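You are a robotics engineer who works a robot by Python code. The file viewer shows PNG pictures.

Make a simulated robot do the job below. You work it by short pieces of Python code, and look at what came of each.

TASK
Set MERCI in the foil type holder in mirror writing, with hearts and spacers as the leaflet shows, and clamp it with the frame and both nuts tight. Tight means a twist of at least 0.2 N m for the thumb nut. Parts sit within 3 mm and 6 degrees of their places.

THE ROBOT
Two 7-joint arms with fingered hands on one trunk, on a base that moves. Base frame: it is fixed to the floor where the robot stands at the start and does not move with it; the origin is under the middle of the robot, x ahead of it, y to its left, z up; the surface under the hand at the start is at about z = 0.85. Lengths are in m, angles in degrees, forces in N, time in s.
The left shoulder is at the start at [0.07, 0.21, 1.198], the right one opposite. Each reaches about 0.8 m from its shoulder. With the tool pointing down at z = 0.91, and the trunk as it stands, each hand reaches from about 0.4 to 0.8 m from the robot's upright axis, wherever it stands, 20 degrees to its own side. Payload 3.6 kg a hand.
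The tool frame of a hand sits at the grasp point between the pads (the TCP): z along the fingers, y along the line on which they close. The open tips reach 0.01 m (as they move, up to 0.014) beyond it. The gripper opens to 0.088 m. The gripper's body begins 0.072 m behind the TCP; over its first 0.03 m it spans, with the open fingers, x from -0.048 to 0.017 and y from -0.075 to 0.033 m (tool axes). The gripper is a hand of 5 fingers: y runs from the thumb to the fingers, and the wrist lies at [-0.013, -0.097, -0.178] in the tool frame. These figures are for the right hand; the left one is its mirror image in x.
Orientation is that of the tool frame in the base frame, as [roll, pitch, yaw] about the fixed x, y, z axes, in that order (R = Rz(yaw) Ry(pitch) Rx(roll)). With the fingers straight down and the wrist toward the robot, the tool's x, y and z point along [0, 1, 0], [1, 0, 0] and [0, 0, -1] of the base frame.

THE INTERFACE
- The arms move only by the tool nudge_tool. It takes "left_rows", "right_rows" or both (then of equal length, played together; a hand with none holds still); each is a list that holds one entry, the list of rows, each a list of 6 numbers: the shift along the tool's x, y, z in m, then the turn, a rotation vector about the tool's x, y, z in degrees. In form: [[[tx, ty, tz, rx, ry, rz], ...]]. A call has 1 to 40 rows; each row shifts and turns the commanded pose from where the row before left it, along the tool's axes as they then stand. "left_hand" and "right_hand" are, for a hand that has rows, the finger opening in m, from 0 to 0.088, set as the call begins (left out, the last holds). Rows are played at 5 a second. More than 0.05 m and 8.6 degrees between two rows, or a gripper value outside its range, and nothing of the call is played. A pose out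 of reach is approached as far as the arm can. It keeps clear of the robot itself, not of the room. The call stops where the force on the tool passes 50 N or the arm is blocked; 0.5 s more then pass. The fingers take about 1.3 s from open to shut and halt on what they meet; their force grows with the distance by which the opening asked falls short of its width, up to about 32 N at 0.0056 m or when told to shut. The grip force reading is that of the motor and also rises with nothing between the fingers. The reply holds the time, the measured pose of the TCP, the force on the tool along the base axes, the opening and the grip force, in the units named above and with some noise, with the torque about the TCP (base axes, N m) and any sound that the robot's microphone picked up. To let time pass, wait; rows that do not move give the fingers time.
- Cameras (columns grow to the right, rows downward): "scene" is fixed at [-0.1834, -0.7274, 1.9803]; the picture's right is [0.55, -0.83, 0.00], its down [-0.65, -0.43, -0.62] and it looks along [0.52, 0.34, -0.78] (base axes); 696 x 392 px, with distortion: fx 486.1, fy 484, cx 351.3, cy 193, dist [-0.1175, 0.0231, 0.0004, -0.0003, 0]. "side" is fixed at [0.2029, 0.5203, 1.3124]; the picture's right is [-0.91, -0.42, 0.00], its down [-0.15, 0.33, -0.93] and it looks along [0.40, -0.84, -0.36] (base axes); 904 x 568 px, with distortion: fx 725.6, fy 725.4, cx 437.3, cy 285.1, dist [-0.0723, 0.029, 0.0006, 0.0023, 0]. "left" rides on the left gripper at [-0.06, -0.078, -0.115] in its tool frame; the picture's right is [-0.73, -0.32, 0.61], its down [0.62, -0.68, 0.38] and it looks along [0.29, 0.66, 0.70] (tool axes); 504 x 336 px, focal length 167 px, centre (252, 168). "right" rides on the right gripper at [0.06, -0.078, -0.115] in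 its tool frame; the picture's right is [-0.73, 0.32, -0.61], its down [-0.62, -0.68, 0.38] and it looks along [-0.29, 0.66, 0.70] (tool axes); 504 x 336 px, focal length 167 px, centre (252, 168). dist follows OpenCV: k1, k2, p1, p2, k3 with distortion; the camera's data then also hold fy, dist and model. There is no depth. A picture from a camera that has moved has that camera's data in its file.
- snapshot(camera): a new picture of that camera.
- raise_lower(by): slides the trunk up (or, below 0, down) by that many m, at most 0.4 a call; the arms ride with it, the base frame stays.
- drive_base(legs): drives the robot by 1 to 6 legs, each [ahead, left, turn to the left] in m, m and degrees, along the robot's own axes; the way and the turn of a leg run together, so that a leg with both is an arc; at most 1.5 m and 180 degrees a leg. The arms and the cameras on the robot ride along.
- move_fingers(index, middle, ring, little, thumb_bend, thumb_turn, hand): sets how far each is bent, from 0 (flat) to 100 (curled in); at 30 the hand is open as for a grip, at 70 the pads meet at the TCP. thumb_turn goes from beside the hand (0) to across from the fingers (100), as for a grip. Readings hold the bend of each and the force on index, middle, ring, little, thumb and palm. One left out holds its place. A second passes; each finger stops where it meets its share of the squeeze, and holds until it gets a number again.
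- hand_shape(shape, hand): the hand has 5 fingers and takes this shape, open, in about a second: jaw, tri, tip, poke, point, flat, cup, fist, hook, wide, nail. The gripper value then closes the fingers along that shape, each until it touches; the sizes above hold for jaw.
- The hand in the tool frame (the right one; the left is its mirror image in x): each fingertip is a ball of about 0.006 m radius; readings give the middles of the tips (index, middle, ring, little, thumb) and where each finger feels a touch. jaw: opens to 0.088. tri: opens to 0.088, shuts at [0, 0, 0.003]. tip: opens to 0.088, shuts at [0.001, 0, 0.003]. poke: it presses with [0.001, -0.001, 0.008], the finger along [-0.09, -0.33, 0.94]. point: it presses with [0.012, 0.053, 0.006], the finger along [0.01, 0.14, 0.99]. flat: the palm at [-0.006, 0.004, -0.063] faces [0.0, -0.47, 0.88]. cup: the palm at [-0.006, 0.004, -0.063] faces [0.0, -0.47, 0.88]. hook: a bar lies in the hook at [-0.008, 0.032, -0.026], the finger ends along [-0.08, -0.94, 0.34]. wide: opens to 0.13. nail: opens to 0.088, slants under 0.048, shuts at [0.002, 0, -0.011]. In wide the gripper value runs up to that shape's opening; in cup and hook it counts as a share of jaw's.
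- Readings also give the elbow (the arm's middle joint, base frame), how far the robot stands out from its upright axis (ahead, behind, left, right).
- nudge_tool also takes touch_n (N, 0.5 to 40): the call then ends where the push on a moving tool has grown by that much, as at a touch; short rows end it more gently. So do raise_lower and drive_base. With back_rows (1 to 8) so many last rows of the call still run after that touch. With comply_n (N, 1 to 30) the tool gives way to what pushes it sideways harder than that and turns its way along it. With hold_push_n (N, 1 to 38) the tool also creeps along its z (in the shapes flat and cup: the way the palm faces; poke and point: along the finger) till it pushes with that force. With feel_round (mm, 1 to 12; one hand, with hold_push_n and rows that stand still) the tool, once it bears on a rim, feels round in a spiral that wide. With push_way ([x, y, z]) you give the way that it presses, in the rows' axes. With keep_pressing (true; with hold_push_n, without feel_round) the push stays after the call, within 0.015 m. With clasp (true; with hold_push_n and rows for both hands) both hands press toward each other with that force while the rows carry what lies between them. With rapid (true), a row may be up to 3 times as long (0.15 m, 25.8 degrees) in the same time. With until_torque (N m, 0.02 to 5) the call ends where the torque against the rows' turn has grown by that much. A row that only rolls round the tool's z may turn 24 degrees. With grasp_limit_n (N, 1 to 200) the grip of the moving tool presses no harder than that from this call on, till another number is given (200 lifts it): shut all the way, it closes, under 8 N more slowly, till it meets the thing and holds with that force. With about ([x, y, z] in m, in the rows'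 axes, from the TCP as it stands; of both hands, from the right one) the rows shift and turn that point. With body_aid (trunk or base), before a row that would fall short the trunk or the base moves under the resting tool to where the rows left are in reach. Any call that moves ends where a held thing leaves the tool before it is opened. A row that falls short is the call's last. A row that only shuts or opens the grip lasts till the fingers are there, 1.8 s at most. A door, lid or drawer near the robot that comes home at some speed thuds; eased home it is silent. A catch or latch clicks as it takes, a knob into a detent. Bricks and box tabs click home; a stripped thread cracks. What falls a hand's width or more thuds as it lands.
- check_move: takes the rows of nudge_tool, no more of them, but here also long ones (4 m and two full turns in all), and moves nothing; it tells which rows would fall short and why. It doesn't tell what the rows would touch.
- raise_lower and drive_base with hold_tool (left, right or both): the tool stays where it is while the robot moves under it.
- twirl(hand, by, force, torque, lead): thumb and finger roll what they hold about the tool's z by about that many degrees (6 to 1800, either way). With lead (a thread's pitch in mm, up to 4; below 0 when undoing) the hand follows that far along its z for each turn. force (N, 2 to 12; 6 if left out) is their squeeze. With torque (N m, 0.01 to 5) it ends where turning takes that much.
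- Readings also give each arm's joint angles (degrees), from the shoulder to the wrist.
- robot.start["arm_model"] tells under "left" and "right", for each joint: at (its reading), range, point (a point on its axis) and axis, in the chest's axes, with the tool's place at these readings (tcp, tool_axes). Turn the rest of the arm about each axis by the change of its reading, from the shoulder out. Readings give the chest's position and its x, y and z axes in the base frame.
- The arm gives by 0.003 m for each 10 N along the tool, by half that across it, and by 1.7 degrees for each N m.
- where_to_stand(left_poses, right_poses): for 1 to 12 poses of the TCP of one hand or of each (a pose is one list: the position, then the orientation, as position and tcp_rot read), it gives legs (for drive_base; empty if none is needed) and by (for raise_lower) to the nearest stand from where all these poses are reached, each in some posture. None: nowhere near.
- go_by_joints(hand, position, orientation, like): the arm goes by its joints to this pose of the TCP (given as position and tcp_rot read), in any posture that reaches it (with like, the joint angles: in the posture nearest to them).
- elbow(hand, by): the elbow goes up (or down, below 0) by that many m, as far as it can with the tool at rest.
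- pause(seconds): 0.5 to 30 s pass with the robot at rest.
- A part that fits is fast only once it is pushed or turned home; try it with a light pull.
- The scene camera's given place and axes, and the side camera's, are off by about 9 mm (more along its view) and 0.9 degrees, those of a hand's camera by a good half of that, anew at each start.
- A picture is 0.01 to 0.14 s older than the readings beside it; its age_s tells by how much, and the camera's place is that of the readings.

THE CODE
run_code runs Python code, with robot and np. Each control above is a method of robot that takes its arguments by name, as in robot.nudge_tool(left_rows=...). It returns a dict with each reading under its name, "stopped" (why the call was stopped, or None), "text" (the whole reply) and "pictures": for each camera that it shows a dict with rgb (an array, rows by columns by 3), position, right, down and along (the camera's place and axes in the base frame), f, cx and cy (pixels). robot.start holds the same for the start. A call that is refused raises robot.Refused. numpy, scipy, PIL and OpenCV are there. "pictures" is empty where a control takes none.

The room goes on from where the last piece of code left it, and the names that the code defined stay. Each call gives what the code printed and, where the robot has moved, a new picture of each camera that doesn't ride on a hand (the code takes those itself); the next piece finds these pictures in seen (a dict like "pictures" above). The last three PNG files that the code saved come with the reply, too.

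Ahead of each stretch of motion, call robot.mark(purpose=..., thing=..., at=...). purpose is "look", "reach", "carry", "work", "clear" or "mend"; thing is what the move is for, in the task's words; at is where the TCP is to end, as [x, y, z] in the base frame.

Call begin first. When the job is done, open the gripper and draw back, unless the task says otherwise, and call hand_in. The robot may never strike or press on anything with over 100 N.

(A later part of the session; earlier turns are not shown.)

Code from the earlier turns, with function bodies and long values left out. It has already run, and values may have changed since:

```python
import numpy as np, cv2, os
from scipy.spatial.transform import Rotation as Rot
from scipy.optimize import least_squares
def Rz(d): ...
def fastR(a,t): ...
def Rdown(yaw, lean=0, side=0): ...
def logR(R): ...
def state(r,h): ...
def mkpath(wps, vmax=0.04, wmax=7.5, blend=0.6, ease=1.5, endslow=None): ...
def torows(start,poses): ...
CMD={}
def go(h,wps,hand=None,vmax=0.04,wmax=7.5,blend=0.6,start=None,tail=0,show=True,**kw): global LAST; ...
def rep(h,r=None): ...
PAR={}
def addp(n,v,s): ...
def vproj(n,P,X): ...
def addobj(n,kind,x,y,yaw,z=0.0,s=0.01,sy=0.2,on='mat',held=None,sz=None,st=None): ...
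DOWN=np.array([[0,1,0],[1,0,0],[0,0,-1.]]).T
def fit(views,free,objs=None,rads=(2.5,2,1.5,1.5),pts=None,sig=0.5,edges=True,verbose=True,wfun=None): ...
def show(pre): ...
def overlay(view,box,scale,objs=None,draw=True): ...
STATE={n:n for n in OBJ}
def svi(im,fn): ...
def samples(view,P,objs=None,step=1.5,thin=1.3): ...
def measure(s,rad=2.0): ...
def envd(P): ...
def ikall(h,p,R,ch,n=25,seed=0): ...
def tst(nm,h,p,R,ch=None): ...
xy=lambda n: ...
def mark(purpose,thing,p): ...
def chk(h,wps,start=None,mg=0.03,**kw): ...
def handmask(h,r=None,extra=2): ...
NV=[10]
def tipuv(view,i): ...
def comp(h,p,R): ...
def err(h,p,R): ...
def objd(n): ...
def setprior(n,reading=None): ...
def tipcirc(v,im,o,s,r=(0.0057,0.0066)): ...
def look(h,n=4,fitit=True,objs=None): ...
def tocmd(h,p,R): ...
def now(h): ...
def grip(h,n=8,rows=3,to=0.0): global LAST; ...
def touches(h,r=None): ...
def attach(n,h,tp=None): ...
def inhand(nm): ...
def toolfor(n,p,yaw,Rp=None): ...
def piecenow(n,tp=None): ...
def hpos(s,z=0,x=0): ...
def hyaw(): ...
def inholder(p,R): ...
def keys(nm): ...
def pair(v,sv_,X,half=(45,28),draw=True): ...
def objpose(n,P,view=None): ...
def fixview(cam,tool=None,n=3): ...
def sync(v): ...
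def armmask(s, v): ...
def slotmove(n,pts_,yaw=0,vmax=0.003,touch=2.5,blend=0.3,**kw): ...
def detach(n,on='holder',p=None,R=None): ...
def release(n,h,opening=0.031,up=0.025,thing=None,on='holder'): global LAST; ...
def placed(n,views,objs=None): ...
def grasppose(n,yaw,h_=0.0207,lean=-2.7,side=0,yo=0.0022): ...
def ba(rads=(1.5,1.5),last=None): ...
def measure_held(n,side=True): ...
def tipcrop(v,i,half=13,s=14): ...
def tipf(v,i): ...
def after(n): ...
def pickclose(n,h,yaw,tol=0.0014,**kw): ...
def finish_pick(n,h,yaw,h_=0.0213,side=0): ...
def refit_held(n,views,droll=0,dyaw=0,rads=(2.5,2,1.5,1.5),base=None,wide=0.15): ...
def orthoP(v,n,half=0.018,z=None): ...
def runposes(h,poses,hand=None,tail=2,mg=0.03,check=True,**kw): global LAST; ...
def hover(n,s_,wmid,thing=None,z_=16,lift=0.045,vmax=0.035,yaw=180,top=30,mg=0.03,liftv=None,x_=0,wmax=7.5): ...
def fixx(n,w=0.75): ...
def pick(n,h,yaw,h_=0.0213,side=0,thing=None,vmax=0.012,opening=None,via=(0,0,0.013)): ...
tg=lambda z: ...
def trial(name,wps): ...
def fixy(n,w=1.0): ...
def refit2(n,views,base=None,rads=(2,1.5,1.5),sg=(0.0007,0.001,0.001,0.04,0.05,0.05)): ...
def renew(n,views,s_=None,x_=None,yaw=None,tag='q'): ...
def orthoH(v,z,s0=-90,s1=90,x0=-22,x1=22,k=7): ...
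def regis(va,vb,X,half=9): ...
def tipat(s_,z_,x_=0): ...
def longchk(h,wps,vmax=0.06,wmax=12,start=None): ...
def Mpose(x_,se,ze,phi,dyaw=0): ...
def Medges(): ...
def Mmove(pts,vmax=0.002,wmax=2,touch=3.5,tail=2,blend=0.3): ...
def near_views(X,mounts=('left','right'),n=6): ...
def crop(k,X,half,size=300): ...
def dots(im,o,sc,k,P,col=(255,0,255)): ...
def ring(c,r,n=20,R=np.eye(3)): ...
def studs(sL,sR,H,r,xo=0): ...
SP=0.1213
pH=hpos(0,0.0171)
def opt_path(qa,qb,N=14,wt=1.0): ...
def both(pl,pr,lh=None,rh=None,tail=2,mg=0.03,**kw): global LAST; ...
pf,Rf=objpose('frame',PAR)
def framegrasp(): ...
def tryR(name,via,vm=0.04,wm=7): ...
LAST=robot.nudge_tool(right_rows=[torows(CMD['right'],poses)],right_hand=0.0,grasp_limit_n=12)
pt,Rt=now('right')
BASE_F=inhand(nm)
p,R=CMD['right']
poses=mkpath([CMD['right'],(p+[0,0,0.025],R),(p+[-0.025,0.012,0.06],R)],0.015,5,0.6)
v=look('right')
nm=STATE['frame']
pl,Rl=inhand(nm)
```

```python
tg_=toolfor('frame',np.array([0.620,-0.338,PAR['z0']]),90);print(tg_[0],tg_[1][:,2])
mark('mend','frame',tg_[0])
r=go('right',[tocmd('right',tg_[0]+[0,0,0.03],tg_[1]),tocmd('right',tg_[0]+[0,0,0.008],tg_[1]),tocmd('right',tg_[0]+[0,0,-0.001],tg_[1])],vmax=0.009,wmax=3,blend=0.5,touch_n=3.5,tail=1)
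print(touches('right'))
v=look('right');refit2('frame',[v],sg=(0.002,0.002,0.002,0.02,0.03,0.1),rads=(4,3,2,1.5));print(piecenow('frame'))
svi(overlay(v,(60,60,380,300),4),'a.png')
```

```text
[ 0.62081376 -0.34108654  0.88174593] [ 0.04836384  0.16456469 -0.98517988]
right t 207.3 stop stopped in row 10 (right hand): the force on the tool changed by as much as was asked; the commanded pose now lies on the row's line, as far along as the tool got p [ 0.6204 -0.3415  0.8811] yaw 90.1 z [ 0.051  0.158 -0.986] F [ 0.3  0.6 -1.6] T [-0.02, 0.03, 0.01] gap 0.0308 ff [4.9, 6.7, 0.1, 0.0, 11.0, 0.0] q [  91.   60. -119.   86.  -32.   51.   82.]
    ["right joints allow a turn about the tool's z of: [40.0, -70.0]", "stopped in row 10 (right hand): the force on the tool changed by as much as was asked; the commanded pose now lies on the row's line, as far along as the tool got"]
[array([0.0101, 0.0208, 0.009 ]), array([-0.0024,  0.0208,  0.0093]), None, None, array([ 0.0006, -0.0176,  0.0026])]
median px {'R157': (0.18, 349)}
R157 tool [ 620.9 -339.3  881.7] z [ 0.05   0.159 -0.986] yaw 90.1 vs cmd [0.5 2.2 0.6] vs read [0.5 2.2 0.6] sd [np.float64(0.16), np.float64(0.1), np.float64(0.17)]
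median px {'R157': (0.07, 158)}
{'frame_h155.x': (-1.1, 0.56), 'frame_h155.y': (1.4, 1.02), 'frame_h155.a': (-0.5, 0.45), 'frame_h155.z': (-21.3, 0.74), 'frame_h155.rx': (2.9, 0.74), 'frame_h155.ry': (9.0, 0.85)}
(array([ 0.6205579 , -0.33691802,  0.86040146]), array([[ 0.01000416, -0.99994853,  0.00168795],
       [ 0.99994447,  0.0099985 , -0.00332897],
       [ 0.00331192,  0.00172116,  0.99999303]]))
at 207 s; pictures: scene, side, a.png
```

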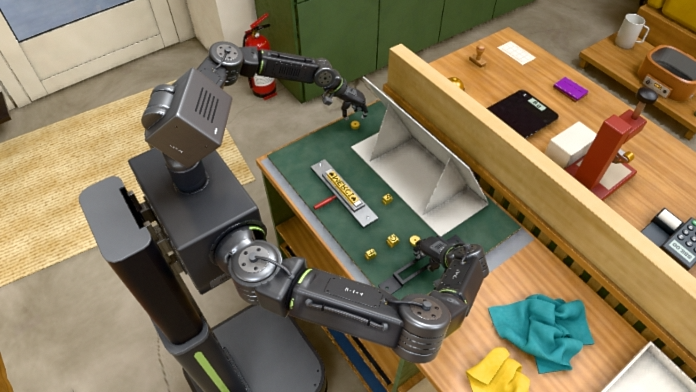

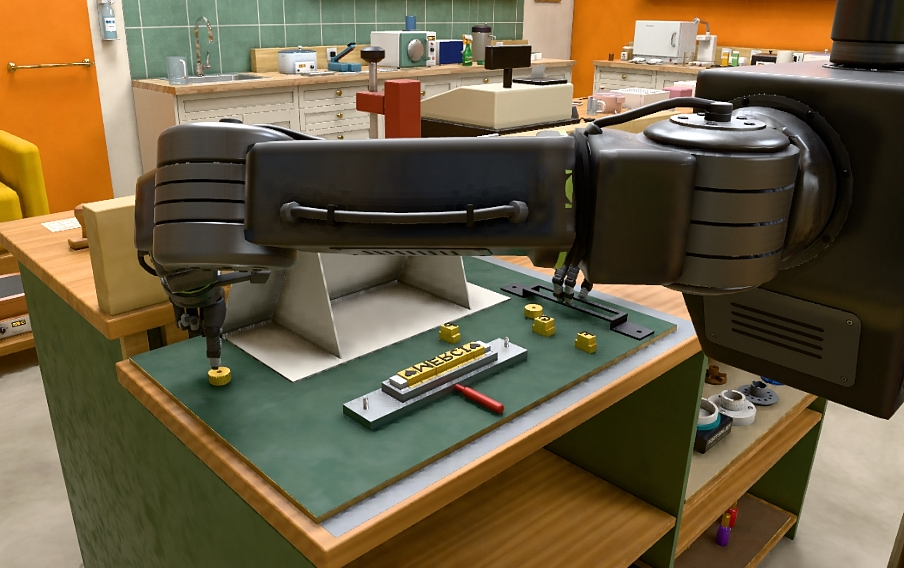

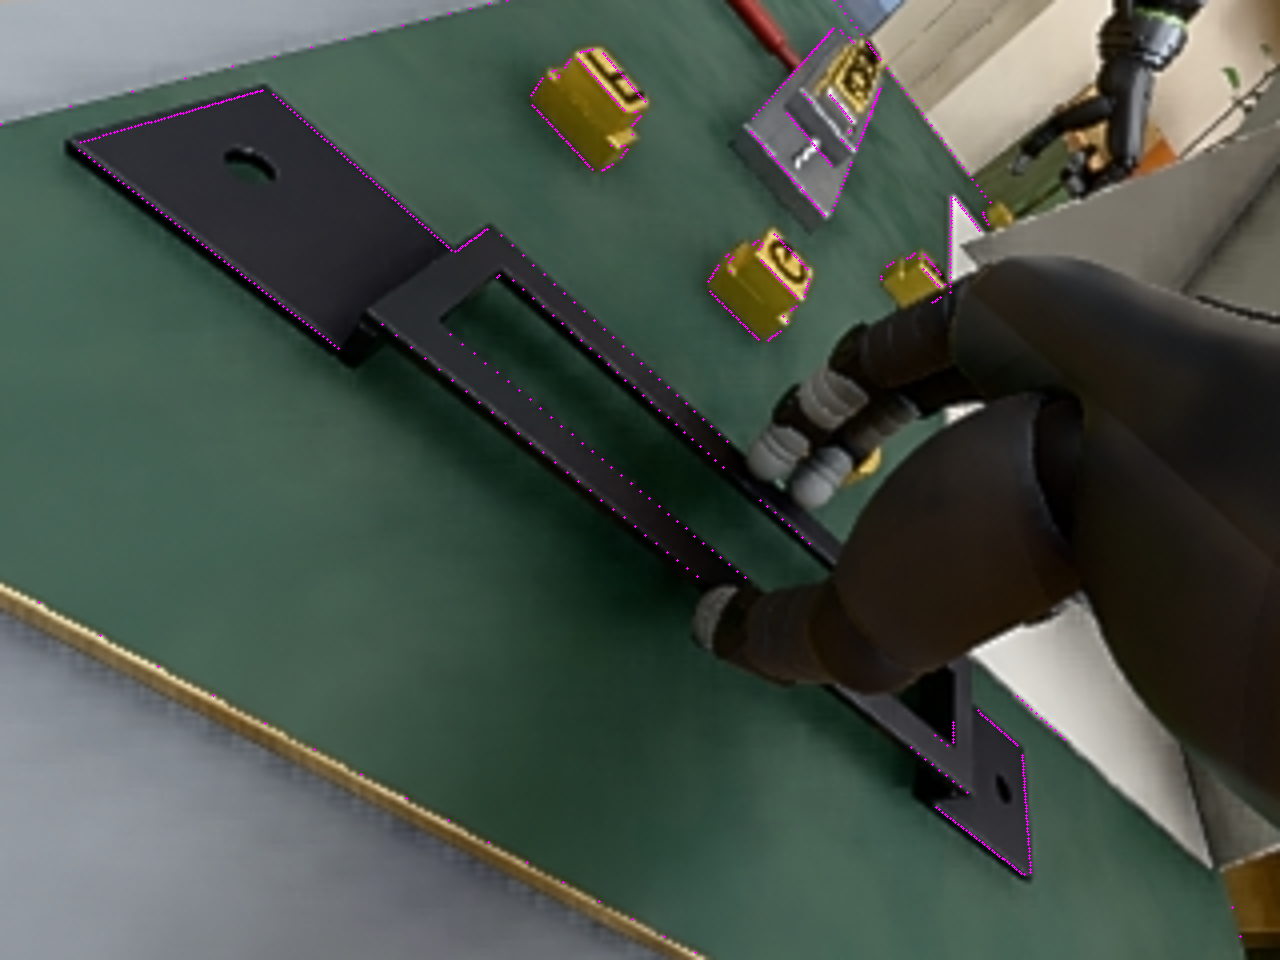

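```python
nmF=detach('frame','mat');show(nmF)
def framegrasp():
    pf,Rf=objpose(STATE['frame'],PAR);R=Rdown(objd(STATE['frame']),0,0)
    return pf+[0,0,0.0120]-R@np.array([-0.0005,0.0002,0.003]),R
gp,gR=framegrasp();mark('mend','frame',gp)
p,R=CMD['right'];t_=tocmd('right',gp,gR)
poses=[(p,R)]*2+mkpath([CMD['right'],t_],0.003,3,0.3)
r=runposes('right',poses,hand=0.05,tail=1)
v=look('right',objs=[o for k,o in STATE.items() if k!='frame']);fit([v],keys(nmF),objs=[nmF],rads=(3,2,1.5));show(nmF)
pt,Rt=now('right');pf,Rf=objpose(nmF,PAR)
for i in (0,1,4): print('tip in frame',(Rf.T@(pt+Rt@np.array(LAST['right_fingertips'][i])-pf)*1000).round(1))
print('tcp err',(pt-framegrasp()[0])*1000)
svi(overlay(v,(60,60,380,300),4),'a.png')
```

```text
{'frame_p158.x': (620.6, 0.0), 'frame_p158.y': (-336.9, 0.0), 'frame_p158.a': (89.43, 0.0)}
min clear 0.113 at 5 of 6 max err 0.0003 q end [  96.   56. -125.   87.  -40.   49.   92.]
right t 210.0 stop None p [ 0.6194 -0.3381  0.876 ] yaw 89.5 z [ 0.002 -0.002 -1.   ] F [-0.8  0.2 -0.2] T [-0.01, -0.01, 0.0] gap 0.0512 ff [0.1, 0.0, 0.0, 0.0, 0.0, 0.0] q [  96.   56. -125.   88.  -41.   49.   93.]
    ["right joints allow a turn about the tool's z of: [30.0, -60.0]"]
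median px {'R159': (0.18, 412)}
R159 tool [ 618.9 -337.   875.3] z [ 0.002  0.    -1.   ] yaw 89.5 vs cmd [-0.7  2.3  0.7] vs read [-0.5  1.1 -0.7] sd [np.float64(0.14), np.float64(0.09), np.float64(0.18)]
median px {'R159': (0.1, 159)}
{'frame_p158.x': (620.0, 0.62), 'frame_p158.y': (-337.4, 0.2), 'frame_p158.a': (89.56, 0.12)}
tip in frame [31.2  7.6 12.5]
tip in frame [31.8 -6.  11.7]
tip in frame [-31.1   2.   11.9]
tcp err [-0.62659301  0.66066984  0.10386593]
at 210 s; pictures: scene, side, a.png
```

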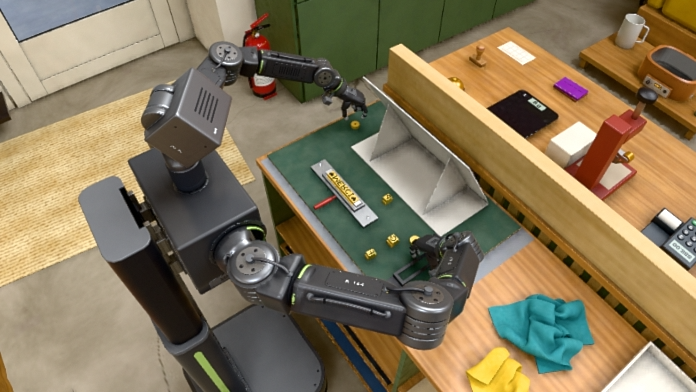

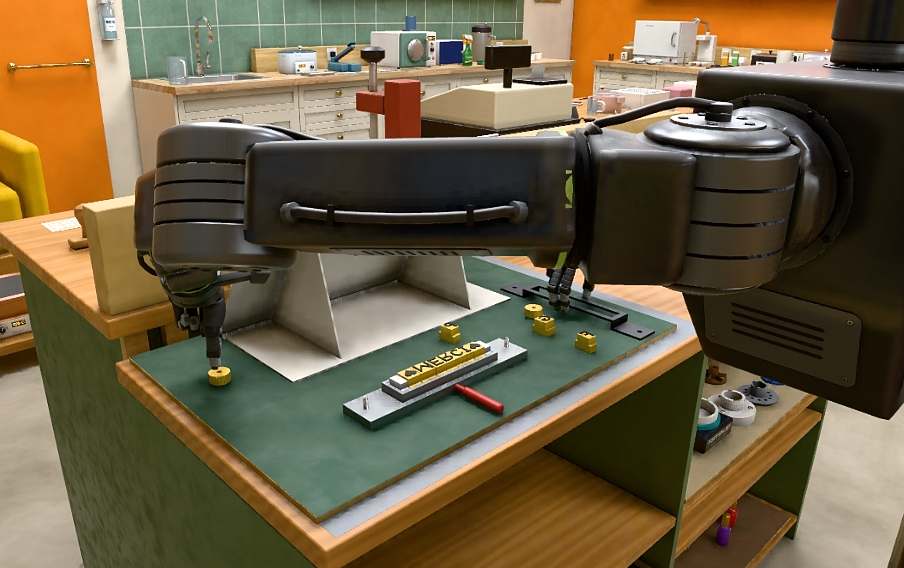

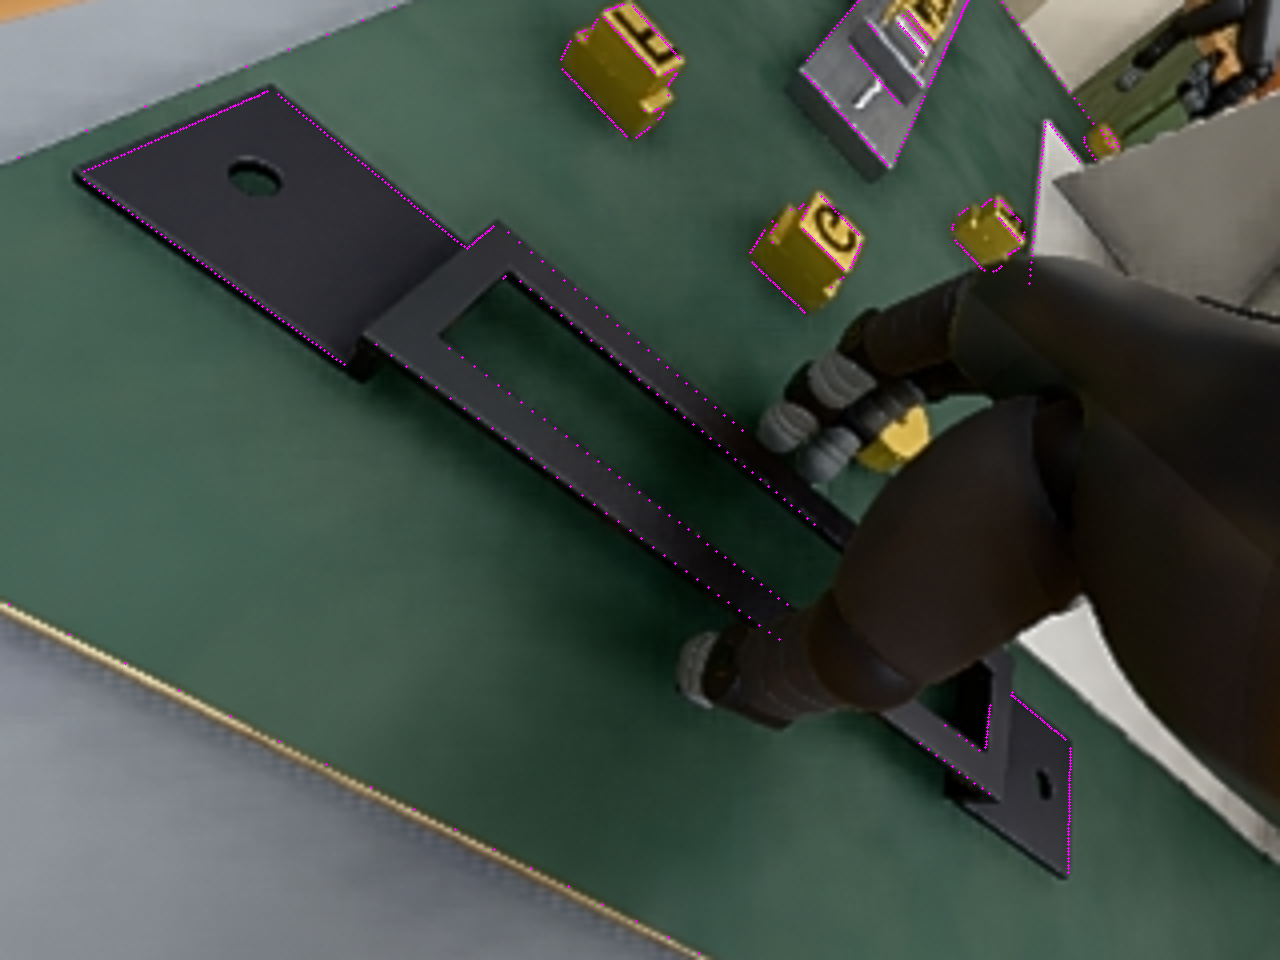

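```python
grip('right',10,rows=3);print(touches('right'))
v=look('right',objs=[o for k,o in STATE.items() if k!='frame']);pt,Rt=now('right')
for i in (0,1,4): print('touch in frame',(Rf.T@(pt+Rt@touches('right')[i]-pf)*1000).round(1))
nm=attach('frame','right');BASE_F=inhand(nm)
mark('carry','frame',pH)
p,R=CMD['right']
r=runposes('right',mkpath([CMD['right'],(p+[-0.002,0,0.028],R)],0.009,5,0.6),tail=3);print(touches('right'),LAST.get('right_mean force'))
v=look('right')
refit2('frame',[v],base=BASE_F,sg=(0.002,0.002,0.002,0.02,0.03,0.08),rads=(5,4,3,2,1.5));print(piecenow('frame'))
svi(overlay(v,(60,60,380,300),4),'a.png')
```

```text
right t 212.9 stop None p [ 0.6185 -0.3376  0.8778] yaw 89.4 z [ 0.002 -0.002 -1.   ] F [-0.4 -0.1 -0.2] T [-0.01, -0.07, -0.03] gap 0.012 ff [2.6, 2.5, 2.1, 0.0, 3.4, 0.0] q [  96.   56. -125.   88.  -41.   48.   94.]
    ["right joints allow a turn about the tool's z of: [30.0, -60.0]"]
   tips [0.007, 0.0069, 0.0009] [0.0009, -0.0066, 0.0003] grip 10.1 mean [0.15, 0.08, 0.02]
[array([ 0.0084,  0.0169, -0.0224]), array([-0.008 ,  0.0035,  0.003 ]), array([-0.0224,  0.0189, -0.0254]), None, array([ 0.001 , -0.0022,  0.0024])]
median px {'R160': (0.16, 418)}
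R160 tool [ 619.  -336.3  876.2] z [ 0.002 -0.001 -1.   ] yaw 89.4 vs cmd [-0.5  3.   1.6] vs read [ 0.5  1.3 -1.6] sd [np.float64(0.15), np.float64(0.09), np.float64(0.18)]
touch in frame [18.1  9.4 38.4]
touch in frame [ 4.6 -7.  13.1]
touch in frame [-1.1  2.  13.7]
min clear 0.114 at 0 of 5 max err 0.0001 q end [ 100.   57. -125.   89.  -42.   51.   96.]
right t 214.1 stop stopped in row 4 (right hand): the held thing left the tool; the commanded pose is now the measured one p [ 0.6186 -0.3361  0.883 ] yaw 89.5 z [ 0.002 -0.002 -1.   ] F [-1.1  0.6  0.6] T [0.03, -0.01, -0.01] gap 0.0038 ff [0.2, 0.0, 0.0, 0.1, 0.1, 0.1] q [  97.   56. -125.   89.  -42.   49.   95.]
    ["right joints allow a turn about the tool's z of: [30.0, -60.0]", 'stopped in row 4 (right hand): the held thing left the tool; the commanded pose is now the measured one']
None None
median px {'R162': (0.17, 418)}
R162 tool [ 619.2 -335.7  883.9] z [ 0.001  0.    -1.   ] yaw 89.5 vs cmd [0.6 0.4 0.9] vs read [0.6 0.4 0.9] sd [np.float64(0.14), np.float64(0.09), np.float64(0.18)]
median px {'R162': (0.74, 62)}
{'frame_h161.x': (-1.7, 1.35), 'frame_h161.y': (1.0, 0.65), 'frame_h161.a': (-0.64, 0.63), 'frame_h161.z': (-16.0, 1.41), 'frame_h161.rx': (1.68, 1.11), 'frame_h161.ry': (-4.42, 1.78)}
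(array([ 0.61825132, -0.33737742,  0.86794918]), array([[ 0.02067141, -0.9994313 ,  0.0266415 ],
       [ 0.99681526,  0.01854987, -0.07755798],
       [ 0.07701968,  0.02815988,  0.99663182]]))
at 214 s; pictures: scene, side, a.png
```

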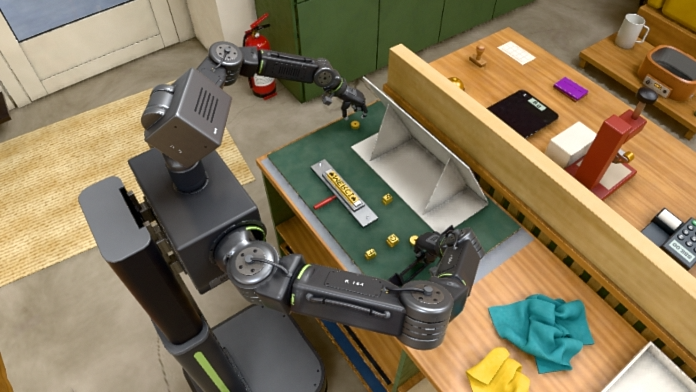

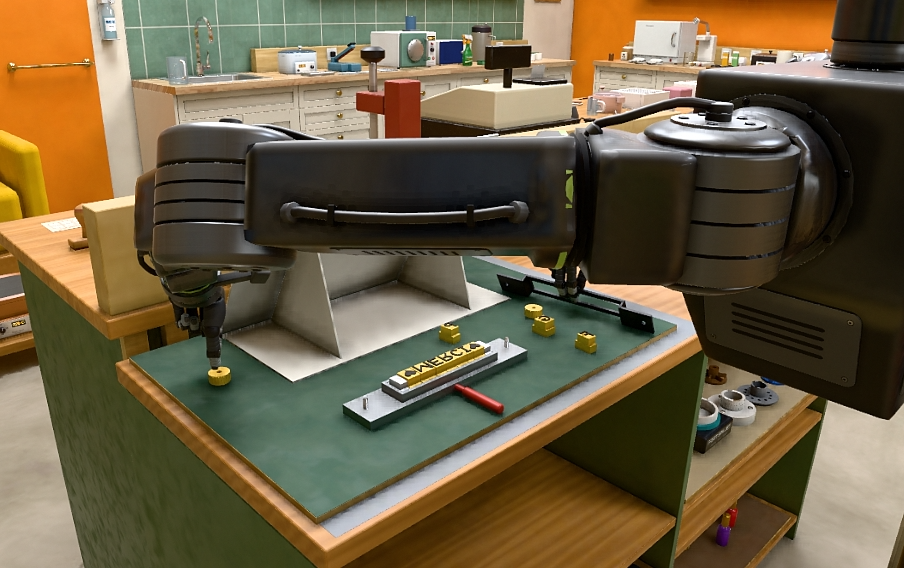

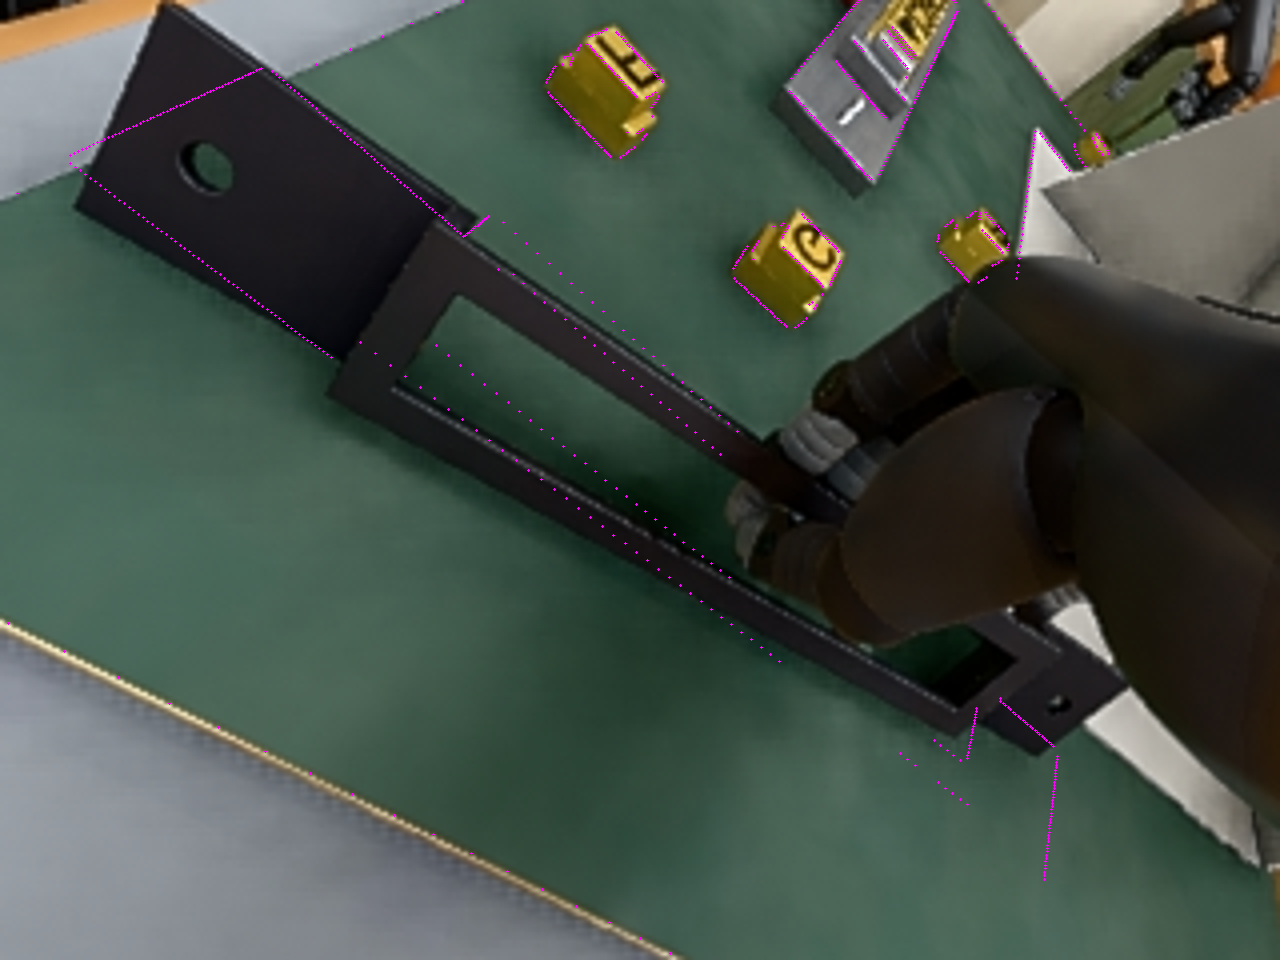

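```python
s=fixview('side',{'right':v})
nm=STATE['frame'];best=None
pt,Rt=now('right')
def setworld(nm,p,R,pt,Rt,sg=(0.004,0.004,0.004,0.05,0.05,0.15)):
    pl=DOWN@Rt.T@(p-pt);Rl=DOWN@Rt.T@R;a=np.arctan2(Rl[1,0],Rl[0,0]);r=logR(fastR((0,0,1),-a)@Rl)
    for (k,val),s_ in zip([('x',pl[0]),('y',pl[1]),('z',pl[2]),('a',a),('rx',r[0]),('ry',r[1])],sg): addp(nm+'.'+k,val,s_)
# hand-picked corners in the 4x overlay (offset 60,60)
W,L,t,Lb,T,Wi,Li=[PAR['f.'+k] for k in ('W','L','t','Lb','T','Wi','Li')]
obs=[((W/2,L/2,t),(163,3)),((-W/2,L/2,t),(77,207)),((0,SP,t),(205,167)),((-W/2,Lb/2,T),(329,394)),((W/2,Lb/2,T),(438,222)),((Wi/2,Li/2,T),(457,294)),((-Wi/2,Li/2,T),(391,389)),((0,-SP,t),(1059,703)),((-W/2,-L/2,t),(1038,755)),((-W/2,-Lb/2,T),(955,737))]
P3=np.array([o[0] for o in obs]);U=np.array([o[1] for o in obs])/4+60
def res(x):
    R=Rz(90)@Rot.from_rotvec(x[3:]).as_matrix();return (vproj(v,PAR,x[:3]+P3@R.T)-U).ravel()
o=least_squares(res,[0.62,-0.335,0.877,0,-1.0,0],x_scale=[.001]*3+[.01]*3);print(o.x,np.degrees(o.x[3:]),np.abs(o.fun).max())
setworld(nm,o.x[:3],Rz(90)@Rot.from_rotvec(o.x[3:]).as_matrix(),pt,Rt)
fit([v],keys(nm),objs=[nm],rads=(2,1.5,1.5));pF,RF=piecenow('frame');print(pF,RF.round(3))
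for c in [(-W/2,L/2,0),(-W/2,-L/2,0),(-W/2,0,T),(-Wi/2,0,T),(Wi/2,0,T-0.003),(W/2,0,T-0.003),(W/2,0,T),(0,0,0.008)]:
    X=pF+RF@np.array(c);print(np.round(np.array(c)*1000),'world',(X*1000).round(1),'h',round((X[2]-PAR['z0'])*1000,1),'tool',(Rt.T@(X-pt)*1000).round(1))
print(np.array(LAST['right_fingertips']),LAST['right_bend'])
svi(overlay(v,(60,50,380,290),4),'a.png');svi(overlay(s,(480,250,680,360),6,draw=False),'b.png')
```

```text
[ 0.61698311 -0.326631    0.87761603  0.06685196 -1.04656572  0.10929724] [  3.83033508 -59.9637987    6.26227056] 1.4498491054527562
median px {'R162': (0.04, 57)}
[ 0.61693855 -0.32655445  0.87760721] [[-0.064 -0.994  0.094]
 [ 0.51  -0.113 -0.853]
 [ 0.858 -0.007  0.513]]
[-19. 135.   0.] world [ 483.7 -351.8  860. ] h -0.1 tool [135.4 -17.2  23.7]
[ -19. -135.    0.] world [ 752.6 -321.2  861.8] h 1.7 tool [-133.3   15.6   22.3]
[-19.   0.  16.] world [ 619.6 -349.8  869. ] h 8.8 tool [ -0.5 -14.1  15. ]
[-11.   0.  16.] world [ 619.1 -345.7  875.9] h 15.8 tool [  0. -10.   8.]
[11.  0. 13.] world [ 617.4 -331.6  893.8] h 33.7 tool [ 1.8  4.1 -9.9]
[19.  0. 13.] world [ 616.9 -327.4  900.8] h 40.7 tool [  2.4   8.2 -16.9]
[19.  0. 16.] world [ 617.2 -330.   902.3] h 42.2 tool [  2.1   5.7 -18.4]
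[0. 0. 8.] world [ 617.7 -333.4  881.7] h 21.6 tool [1.6 2.3 2.2]
[[ 0.0065  0.0043  0.0026]
 [-0.0074  0.0025  0.0021]
 [-0.0209 -0.0033 -0.0543]
 [-0.0307 -0.0054 -0.0591]
 [ 0.0004 -0.0019  0.0007]] [71.0, 71.0, 100.0, 100.0, 68.0, 100.0]
at 214 s; pictures: a.png, b.png
```

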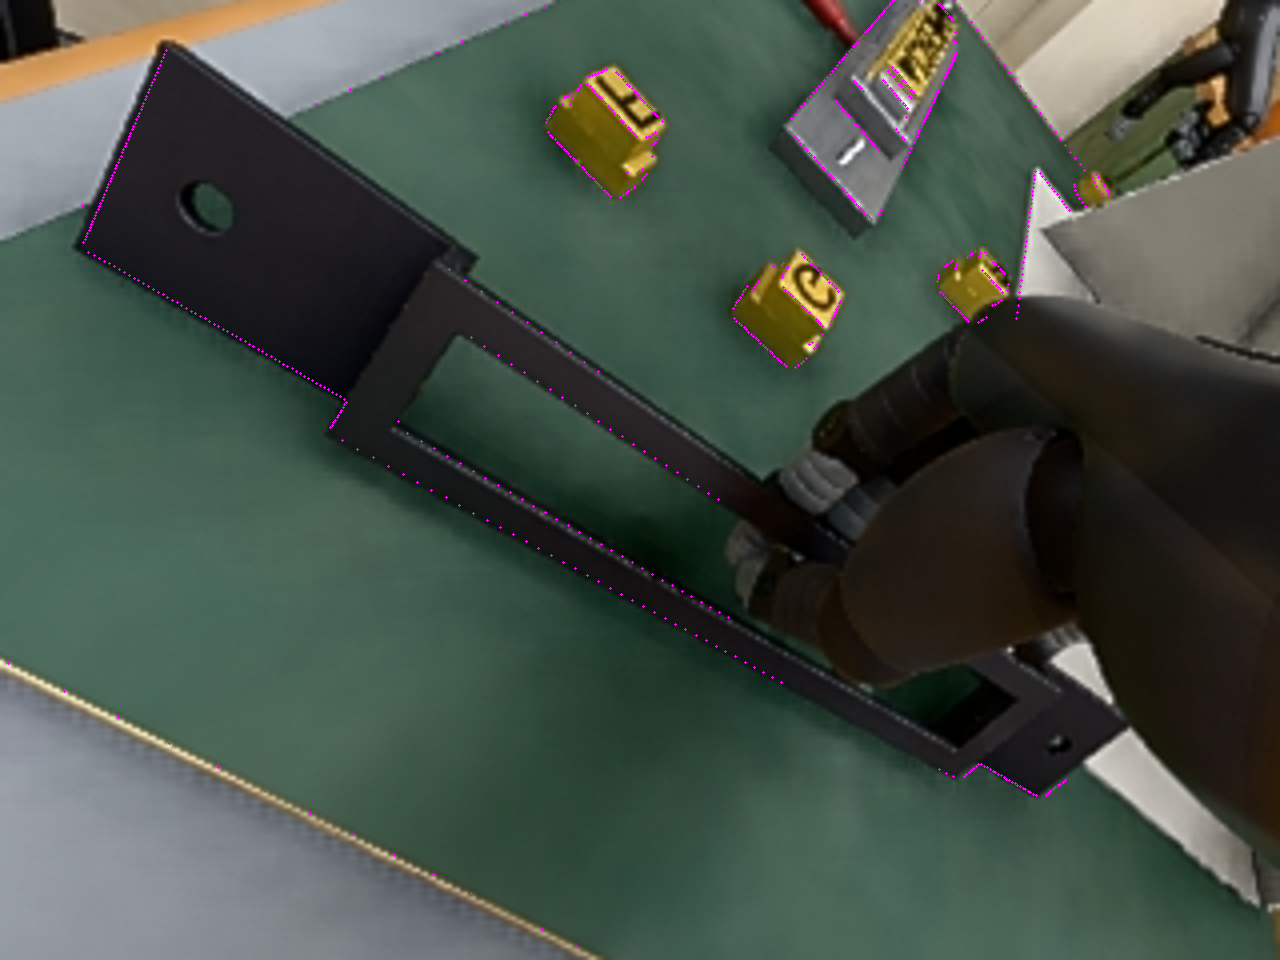

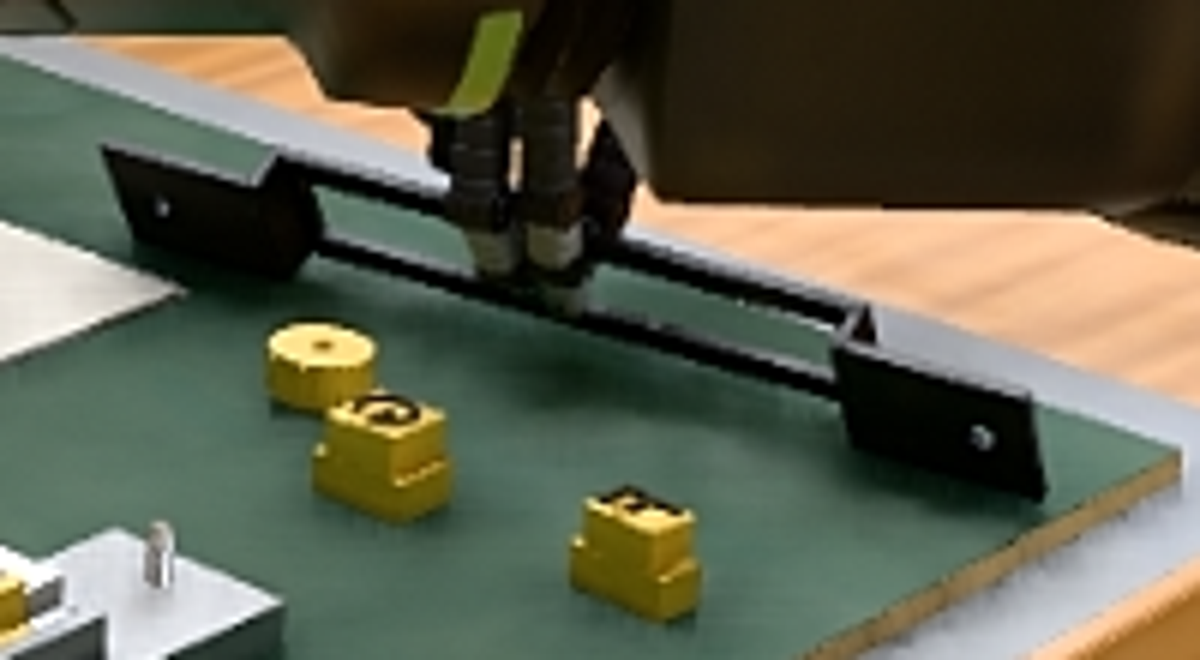

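```python
show('leaf');show('mat');show('nutR')
pL,RL=objpose('leaf',PAR);print([(pL+RL@np.array([a*PAR['leaf.lx']/2,b*PAR['leaf.ly']/2,0])).round(4) for a in(-1,1) for b in(-1,1)])
pM,RM=objpose('mat',PAR);print([(pM+RM@np.array([a*PAR['mat.lx']/2,b*PAR['mat.ly']/2,0])).round(4) for a in(-1,1) for b in(-1,1)])
e0=pF+RF@np.array([-W/2,L/2,0]);e1=pF+RF@np.array([-W/2,-L/2,0]);d=(e1-e0)*[1,1,0];d/=np.linalg.norm(d);n_=np.array([-d[1],d[0],0])
print('flat corners',e0.round(4),e1.round(4),(e0+n_*W).round(4),(e1+n_*W).round(4),'centre',((e0+e1)/2+n_*W/2).round(4),'yaw',np.degrees(np.arctan2(n_[1],n_[0])))
svi(overlay(v,(90,45,210,165),9,draw=False),'a.png')
```

```text
{'leaf.lx': (193.0, 1.03), 'leaf.ly': (421.0, 0.21), 'leaf.t': (2.5, 0.06), 'leaf.tx': (-54.1, 0.74), 'leaf.tz': (264.5, 0.48), 'leaf.x': (811.0, 0.54), 'leaf.y': (-88.8, 0.16), 'leaf.a': (0.01, 0.03)}
{'mat.lx': (448.0, 0.3), 'mat.ly': (658.0, 0.32), 'mat.x': (702.6, 0.17), 'mat.y': (-81.2, 0.15), 'mat.a': (-0.31, 0.03)}
{'nutR.x': (646.2, 0.17), 'nutR.y': (-271.5, 0.16), 'nutR.a': (0.0, 0.01)}
[array([ 0.7145, -0.2993,  0.8601]), array([0.7144, 0.1217, 0.8601]), array([ 0.9076, -0.2993,  0.8601]), array([0.9075, 0.1218, 0.8601])]
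[array([ 0.4769, -0.409 ,  0.8601]), array([0.4804, 0.249 , 0.8601]), array([ 0.9248, -0.4114,  0.8601]), array([0.9284, 0.2466, 0.8601])]
flat corners [ 0.4837 -0.3518  0.86  ] [ 0.7526 -0.3212  0.8618] [ 0.4793 -0.3131  0.86  ] [ 0.7482 -0.2825  0.8618] centre [ 0.616  -0.3171  0.8609] yaw 96.48604193725438
at 214 s; pictures: a.png
```

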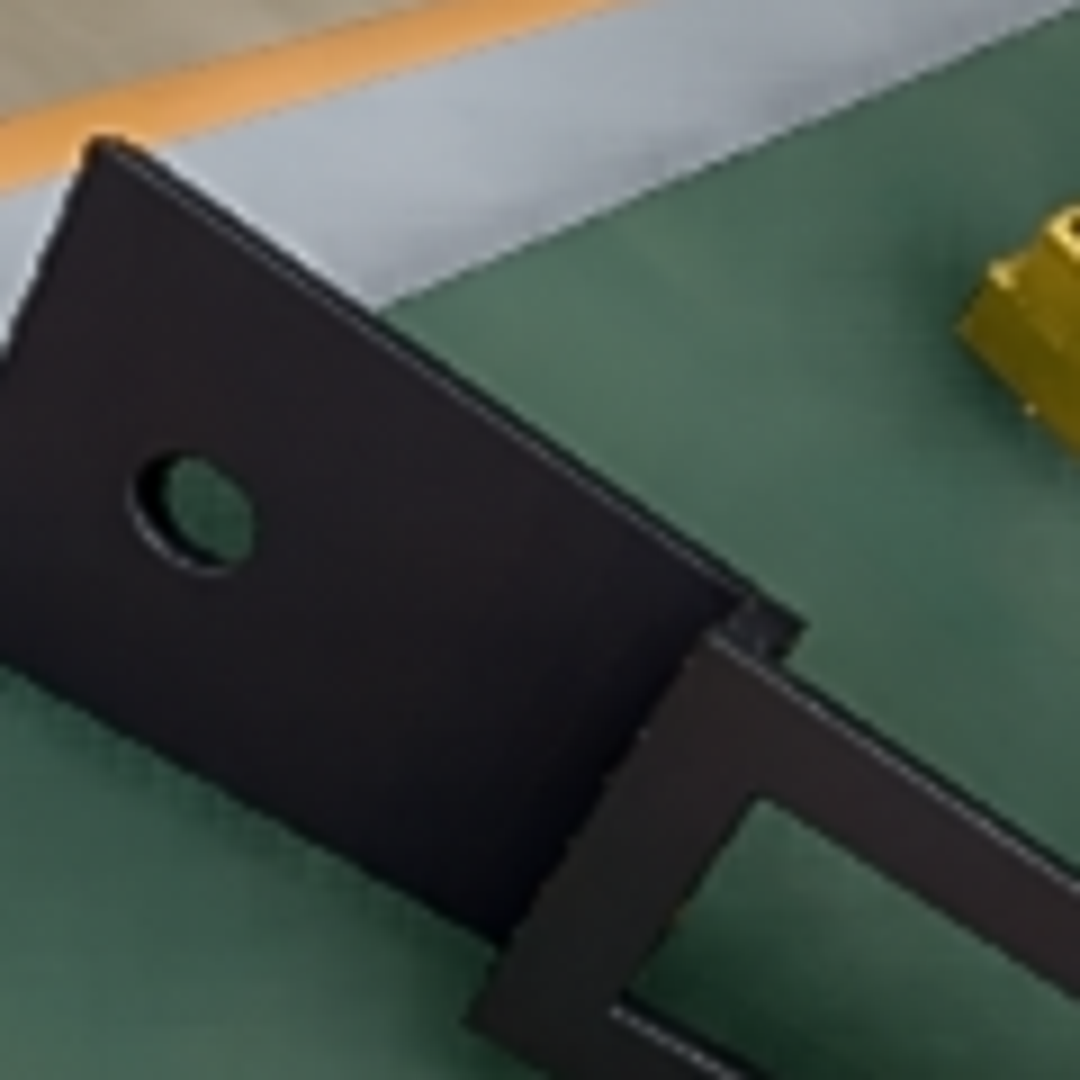

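```python
p,R=CMD['right'];mark('mend','frame',p+[-0.003,0.018,0.004])
poses=[(p+[-0.0005,0.005,0.0025],Rdown(91)),(p+[-0.001,0.0095,0.004],Rdown(92.5)),(p+[-0.002,0.0135,0.0045],Rdown(94)),(p+[-0.0025,0.0165,0.0045],Rdown(95.5)),(p+[-0.003,0.018,0.0045],Rdown(96.5))]
LAST=robot.nudge_tool(right_rows=[torows(CMD['right'],poses)+[[0.]*6]*2],right_hand=0.05);CMD['right']=poses[-1] if LAST['stopped'] is None else state(LAST,'right');rep('right')
nmF=f'frame_m{NV[0]}';addobj(nmF,'frame',0.616,-0.3171,96.5,z=0.001,s=0.01,sy=0.1,on='mat',sz=0.002,st=0.02);STATE['frame']=nmF
v=look('right',objs=[o for k,o in STATE.items() if k!='frame']);print(keys(nmF))
svi(overlay(v,(60,50,380,290),4),'a.png')
```

```text
right t 216.0 stop None p [ 0.6166 -0.3184  0.8883] yaw 96.4 z [-0.002 -0.    -1.   ] F [0.1 0.4 0.2] T [0.02, -0.02, -0.03] gap 0.0516 ff [0.0, 0.0, 0.0, 0.0, 0.0, 0.1] q [  97.   54. -124.   88.  -42.   53.   92.]
    ["right joints allow a turn about the tool's z of: [40.0, -60.0]"]
median px {'R164': (0.18, 393)}
R164 tool [ 616.7 -317.9  888.5] z [-0.002 -0.001 -1.   ] yaw 96.4 vs cmd [1.  0.2 1. ] vs read [0.  0.5 0.2] sd [np.float64(0.16), np.float64(0.08), np.float64(0.14)]
['frame_m163.x', 'frame_m163.y', 'frame_m163.a', 'frame_m163.z', 'frame_m163.rx', 'frame_m163.ry']
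at 216 s; pictures: scene, side, a.png
```

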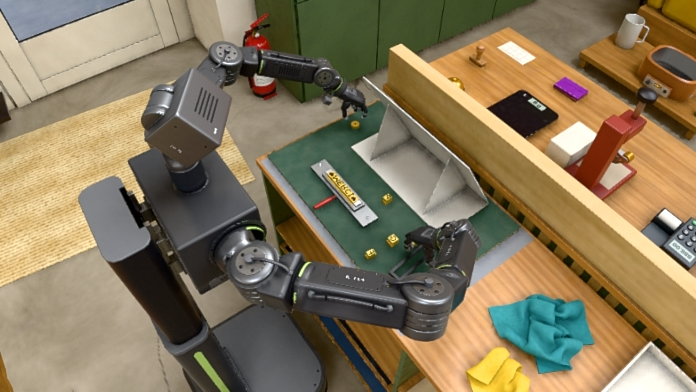

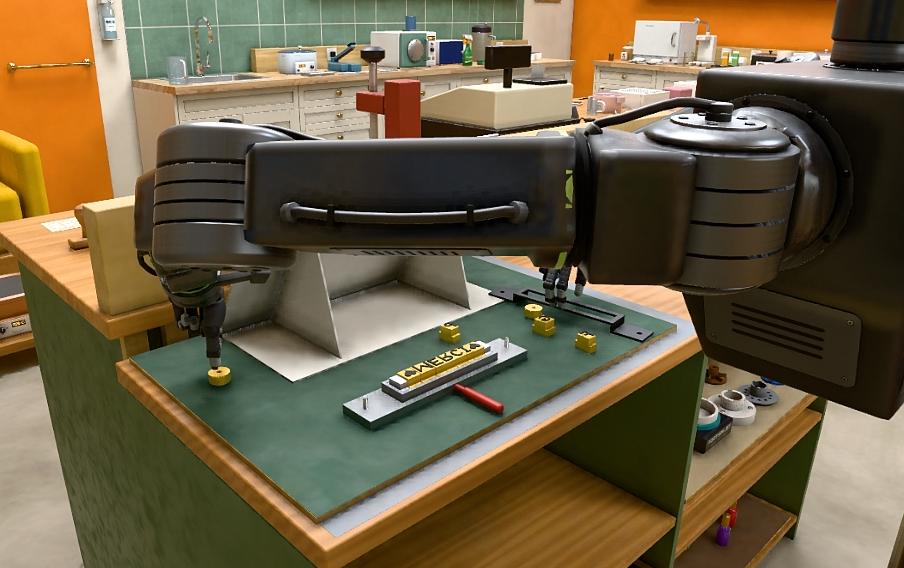

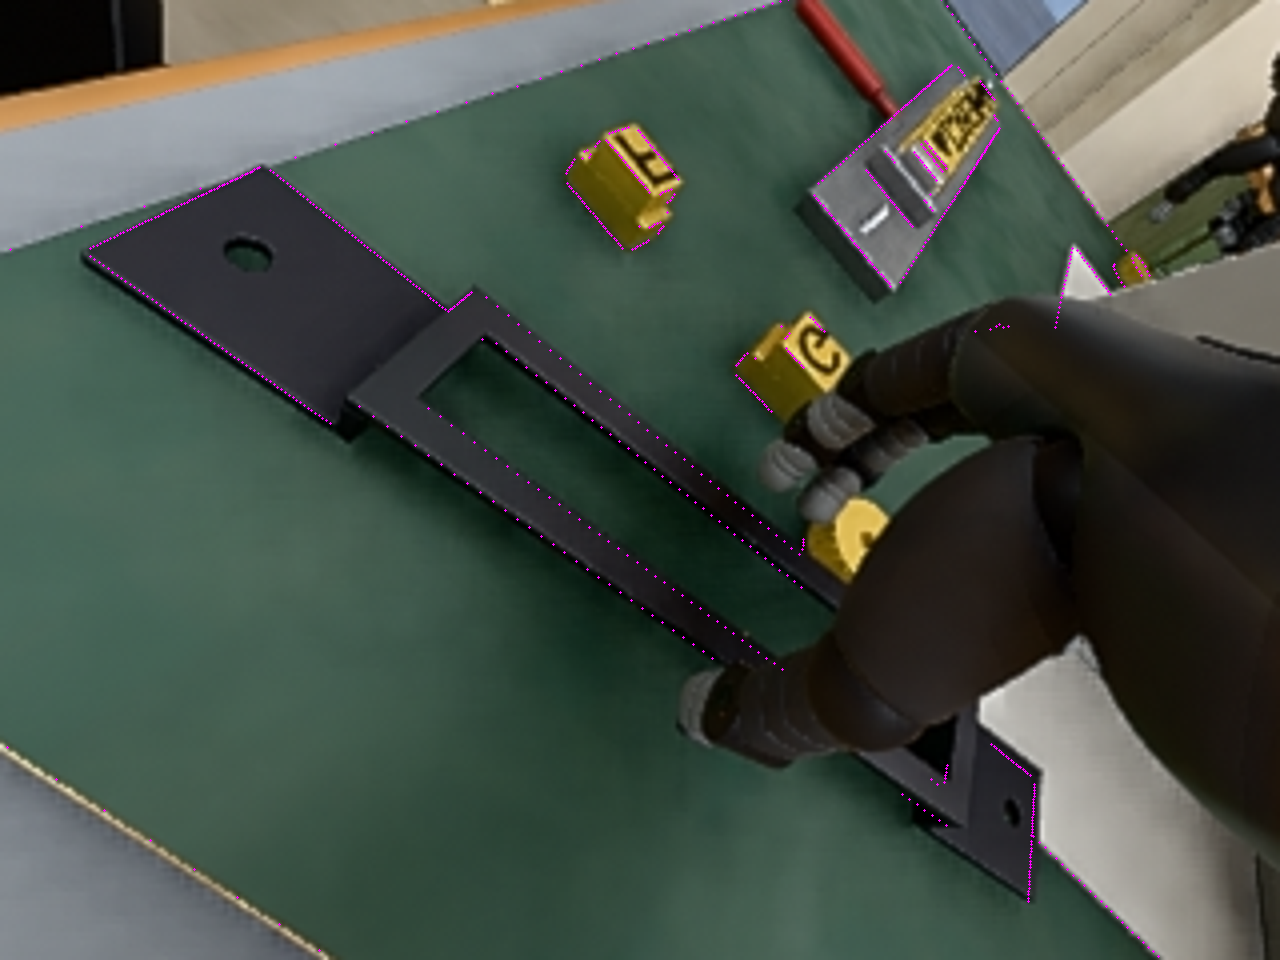

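```python
s=fixview('side',{'right':v});armmask(s,v)
fit([v,s],keys(nmF),objs=[nmF],rads=(3,2,1.5,1.5));show(nmF)
pf,Rf=objpose(nmF,PAR);print(pf,Rf.round(4),PAR['z0'])
svi(overlay(v,(140,120,230,200),12),'a.png')
svi(overlay('R162',(130,95,220,175),12,draw=False),'b.png')
```

```text
median px {'R164': (0.1, 155), 'S165': (0.11, 283)}
{'frame_m163.x': (615.6, 0.46), 'frame_m163.y': (-316.3, 0.23), 'frame_m163.a': (96.98, 0.11), 'frame_m163.z': (1.8, 0.15), 'frame_m163.rx': (-0.71, 0.11), 'frame_m163.ry': (0.01, 0.46)}
[ 0.6155885  -0.31633681  0.86194411] [[-1.214e-01 -9.925e-01 -1.230e-02]
 [ 9.926e-01 -1.214e-01 -1.300e-03]
 [-2.000e-04 -1.240e-02  9.999e-01]] 0.8601468530988814
at 216 s; pictures: a.png, b.png
```

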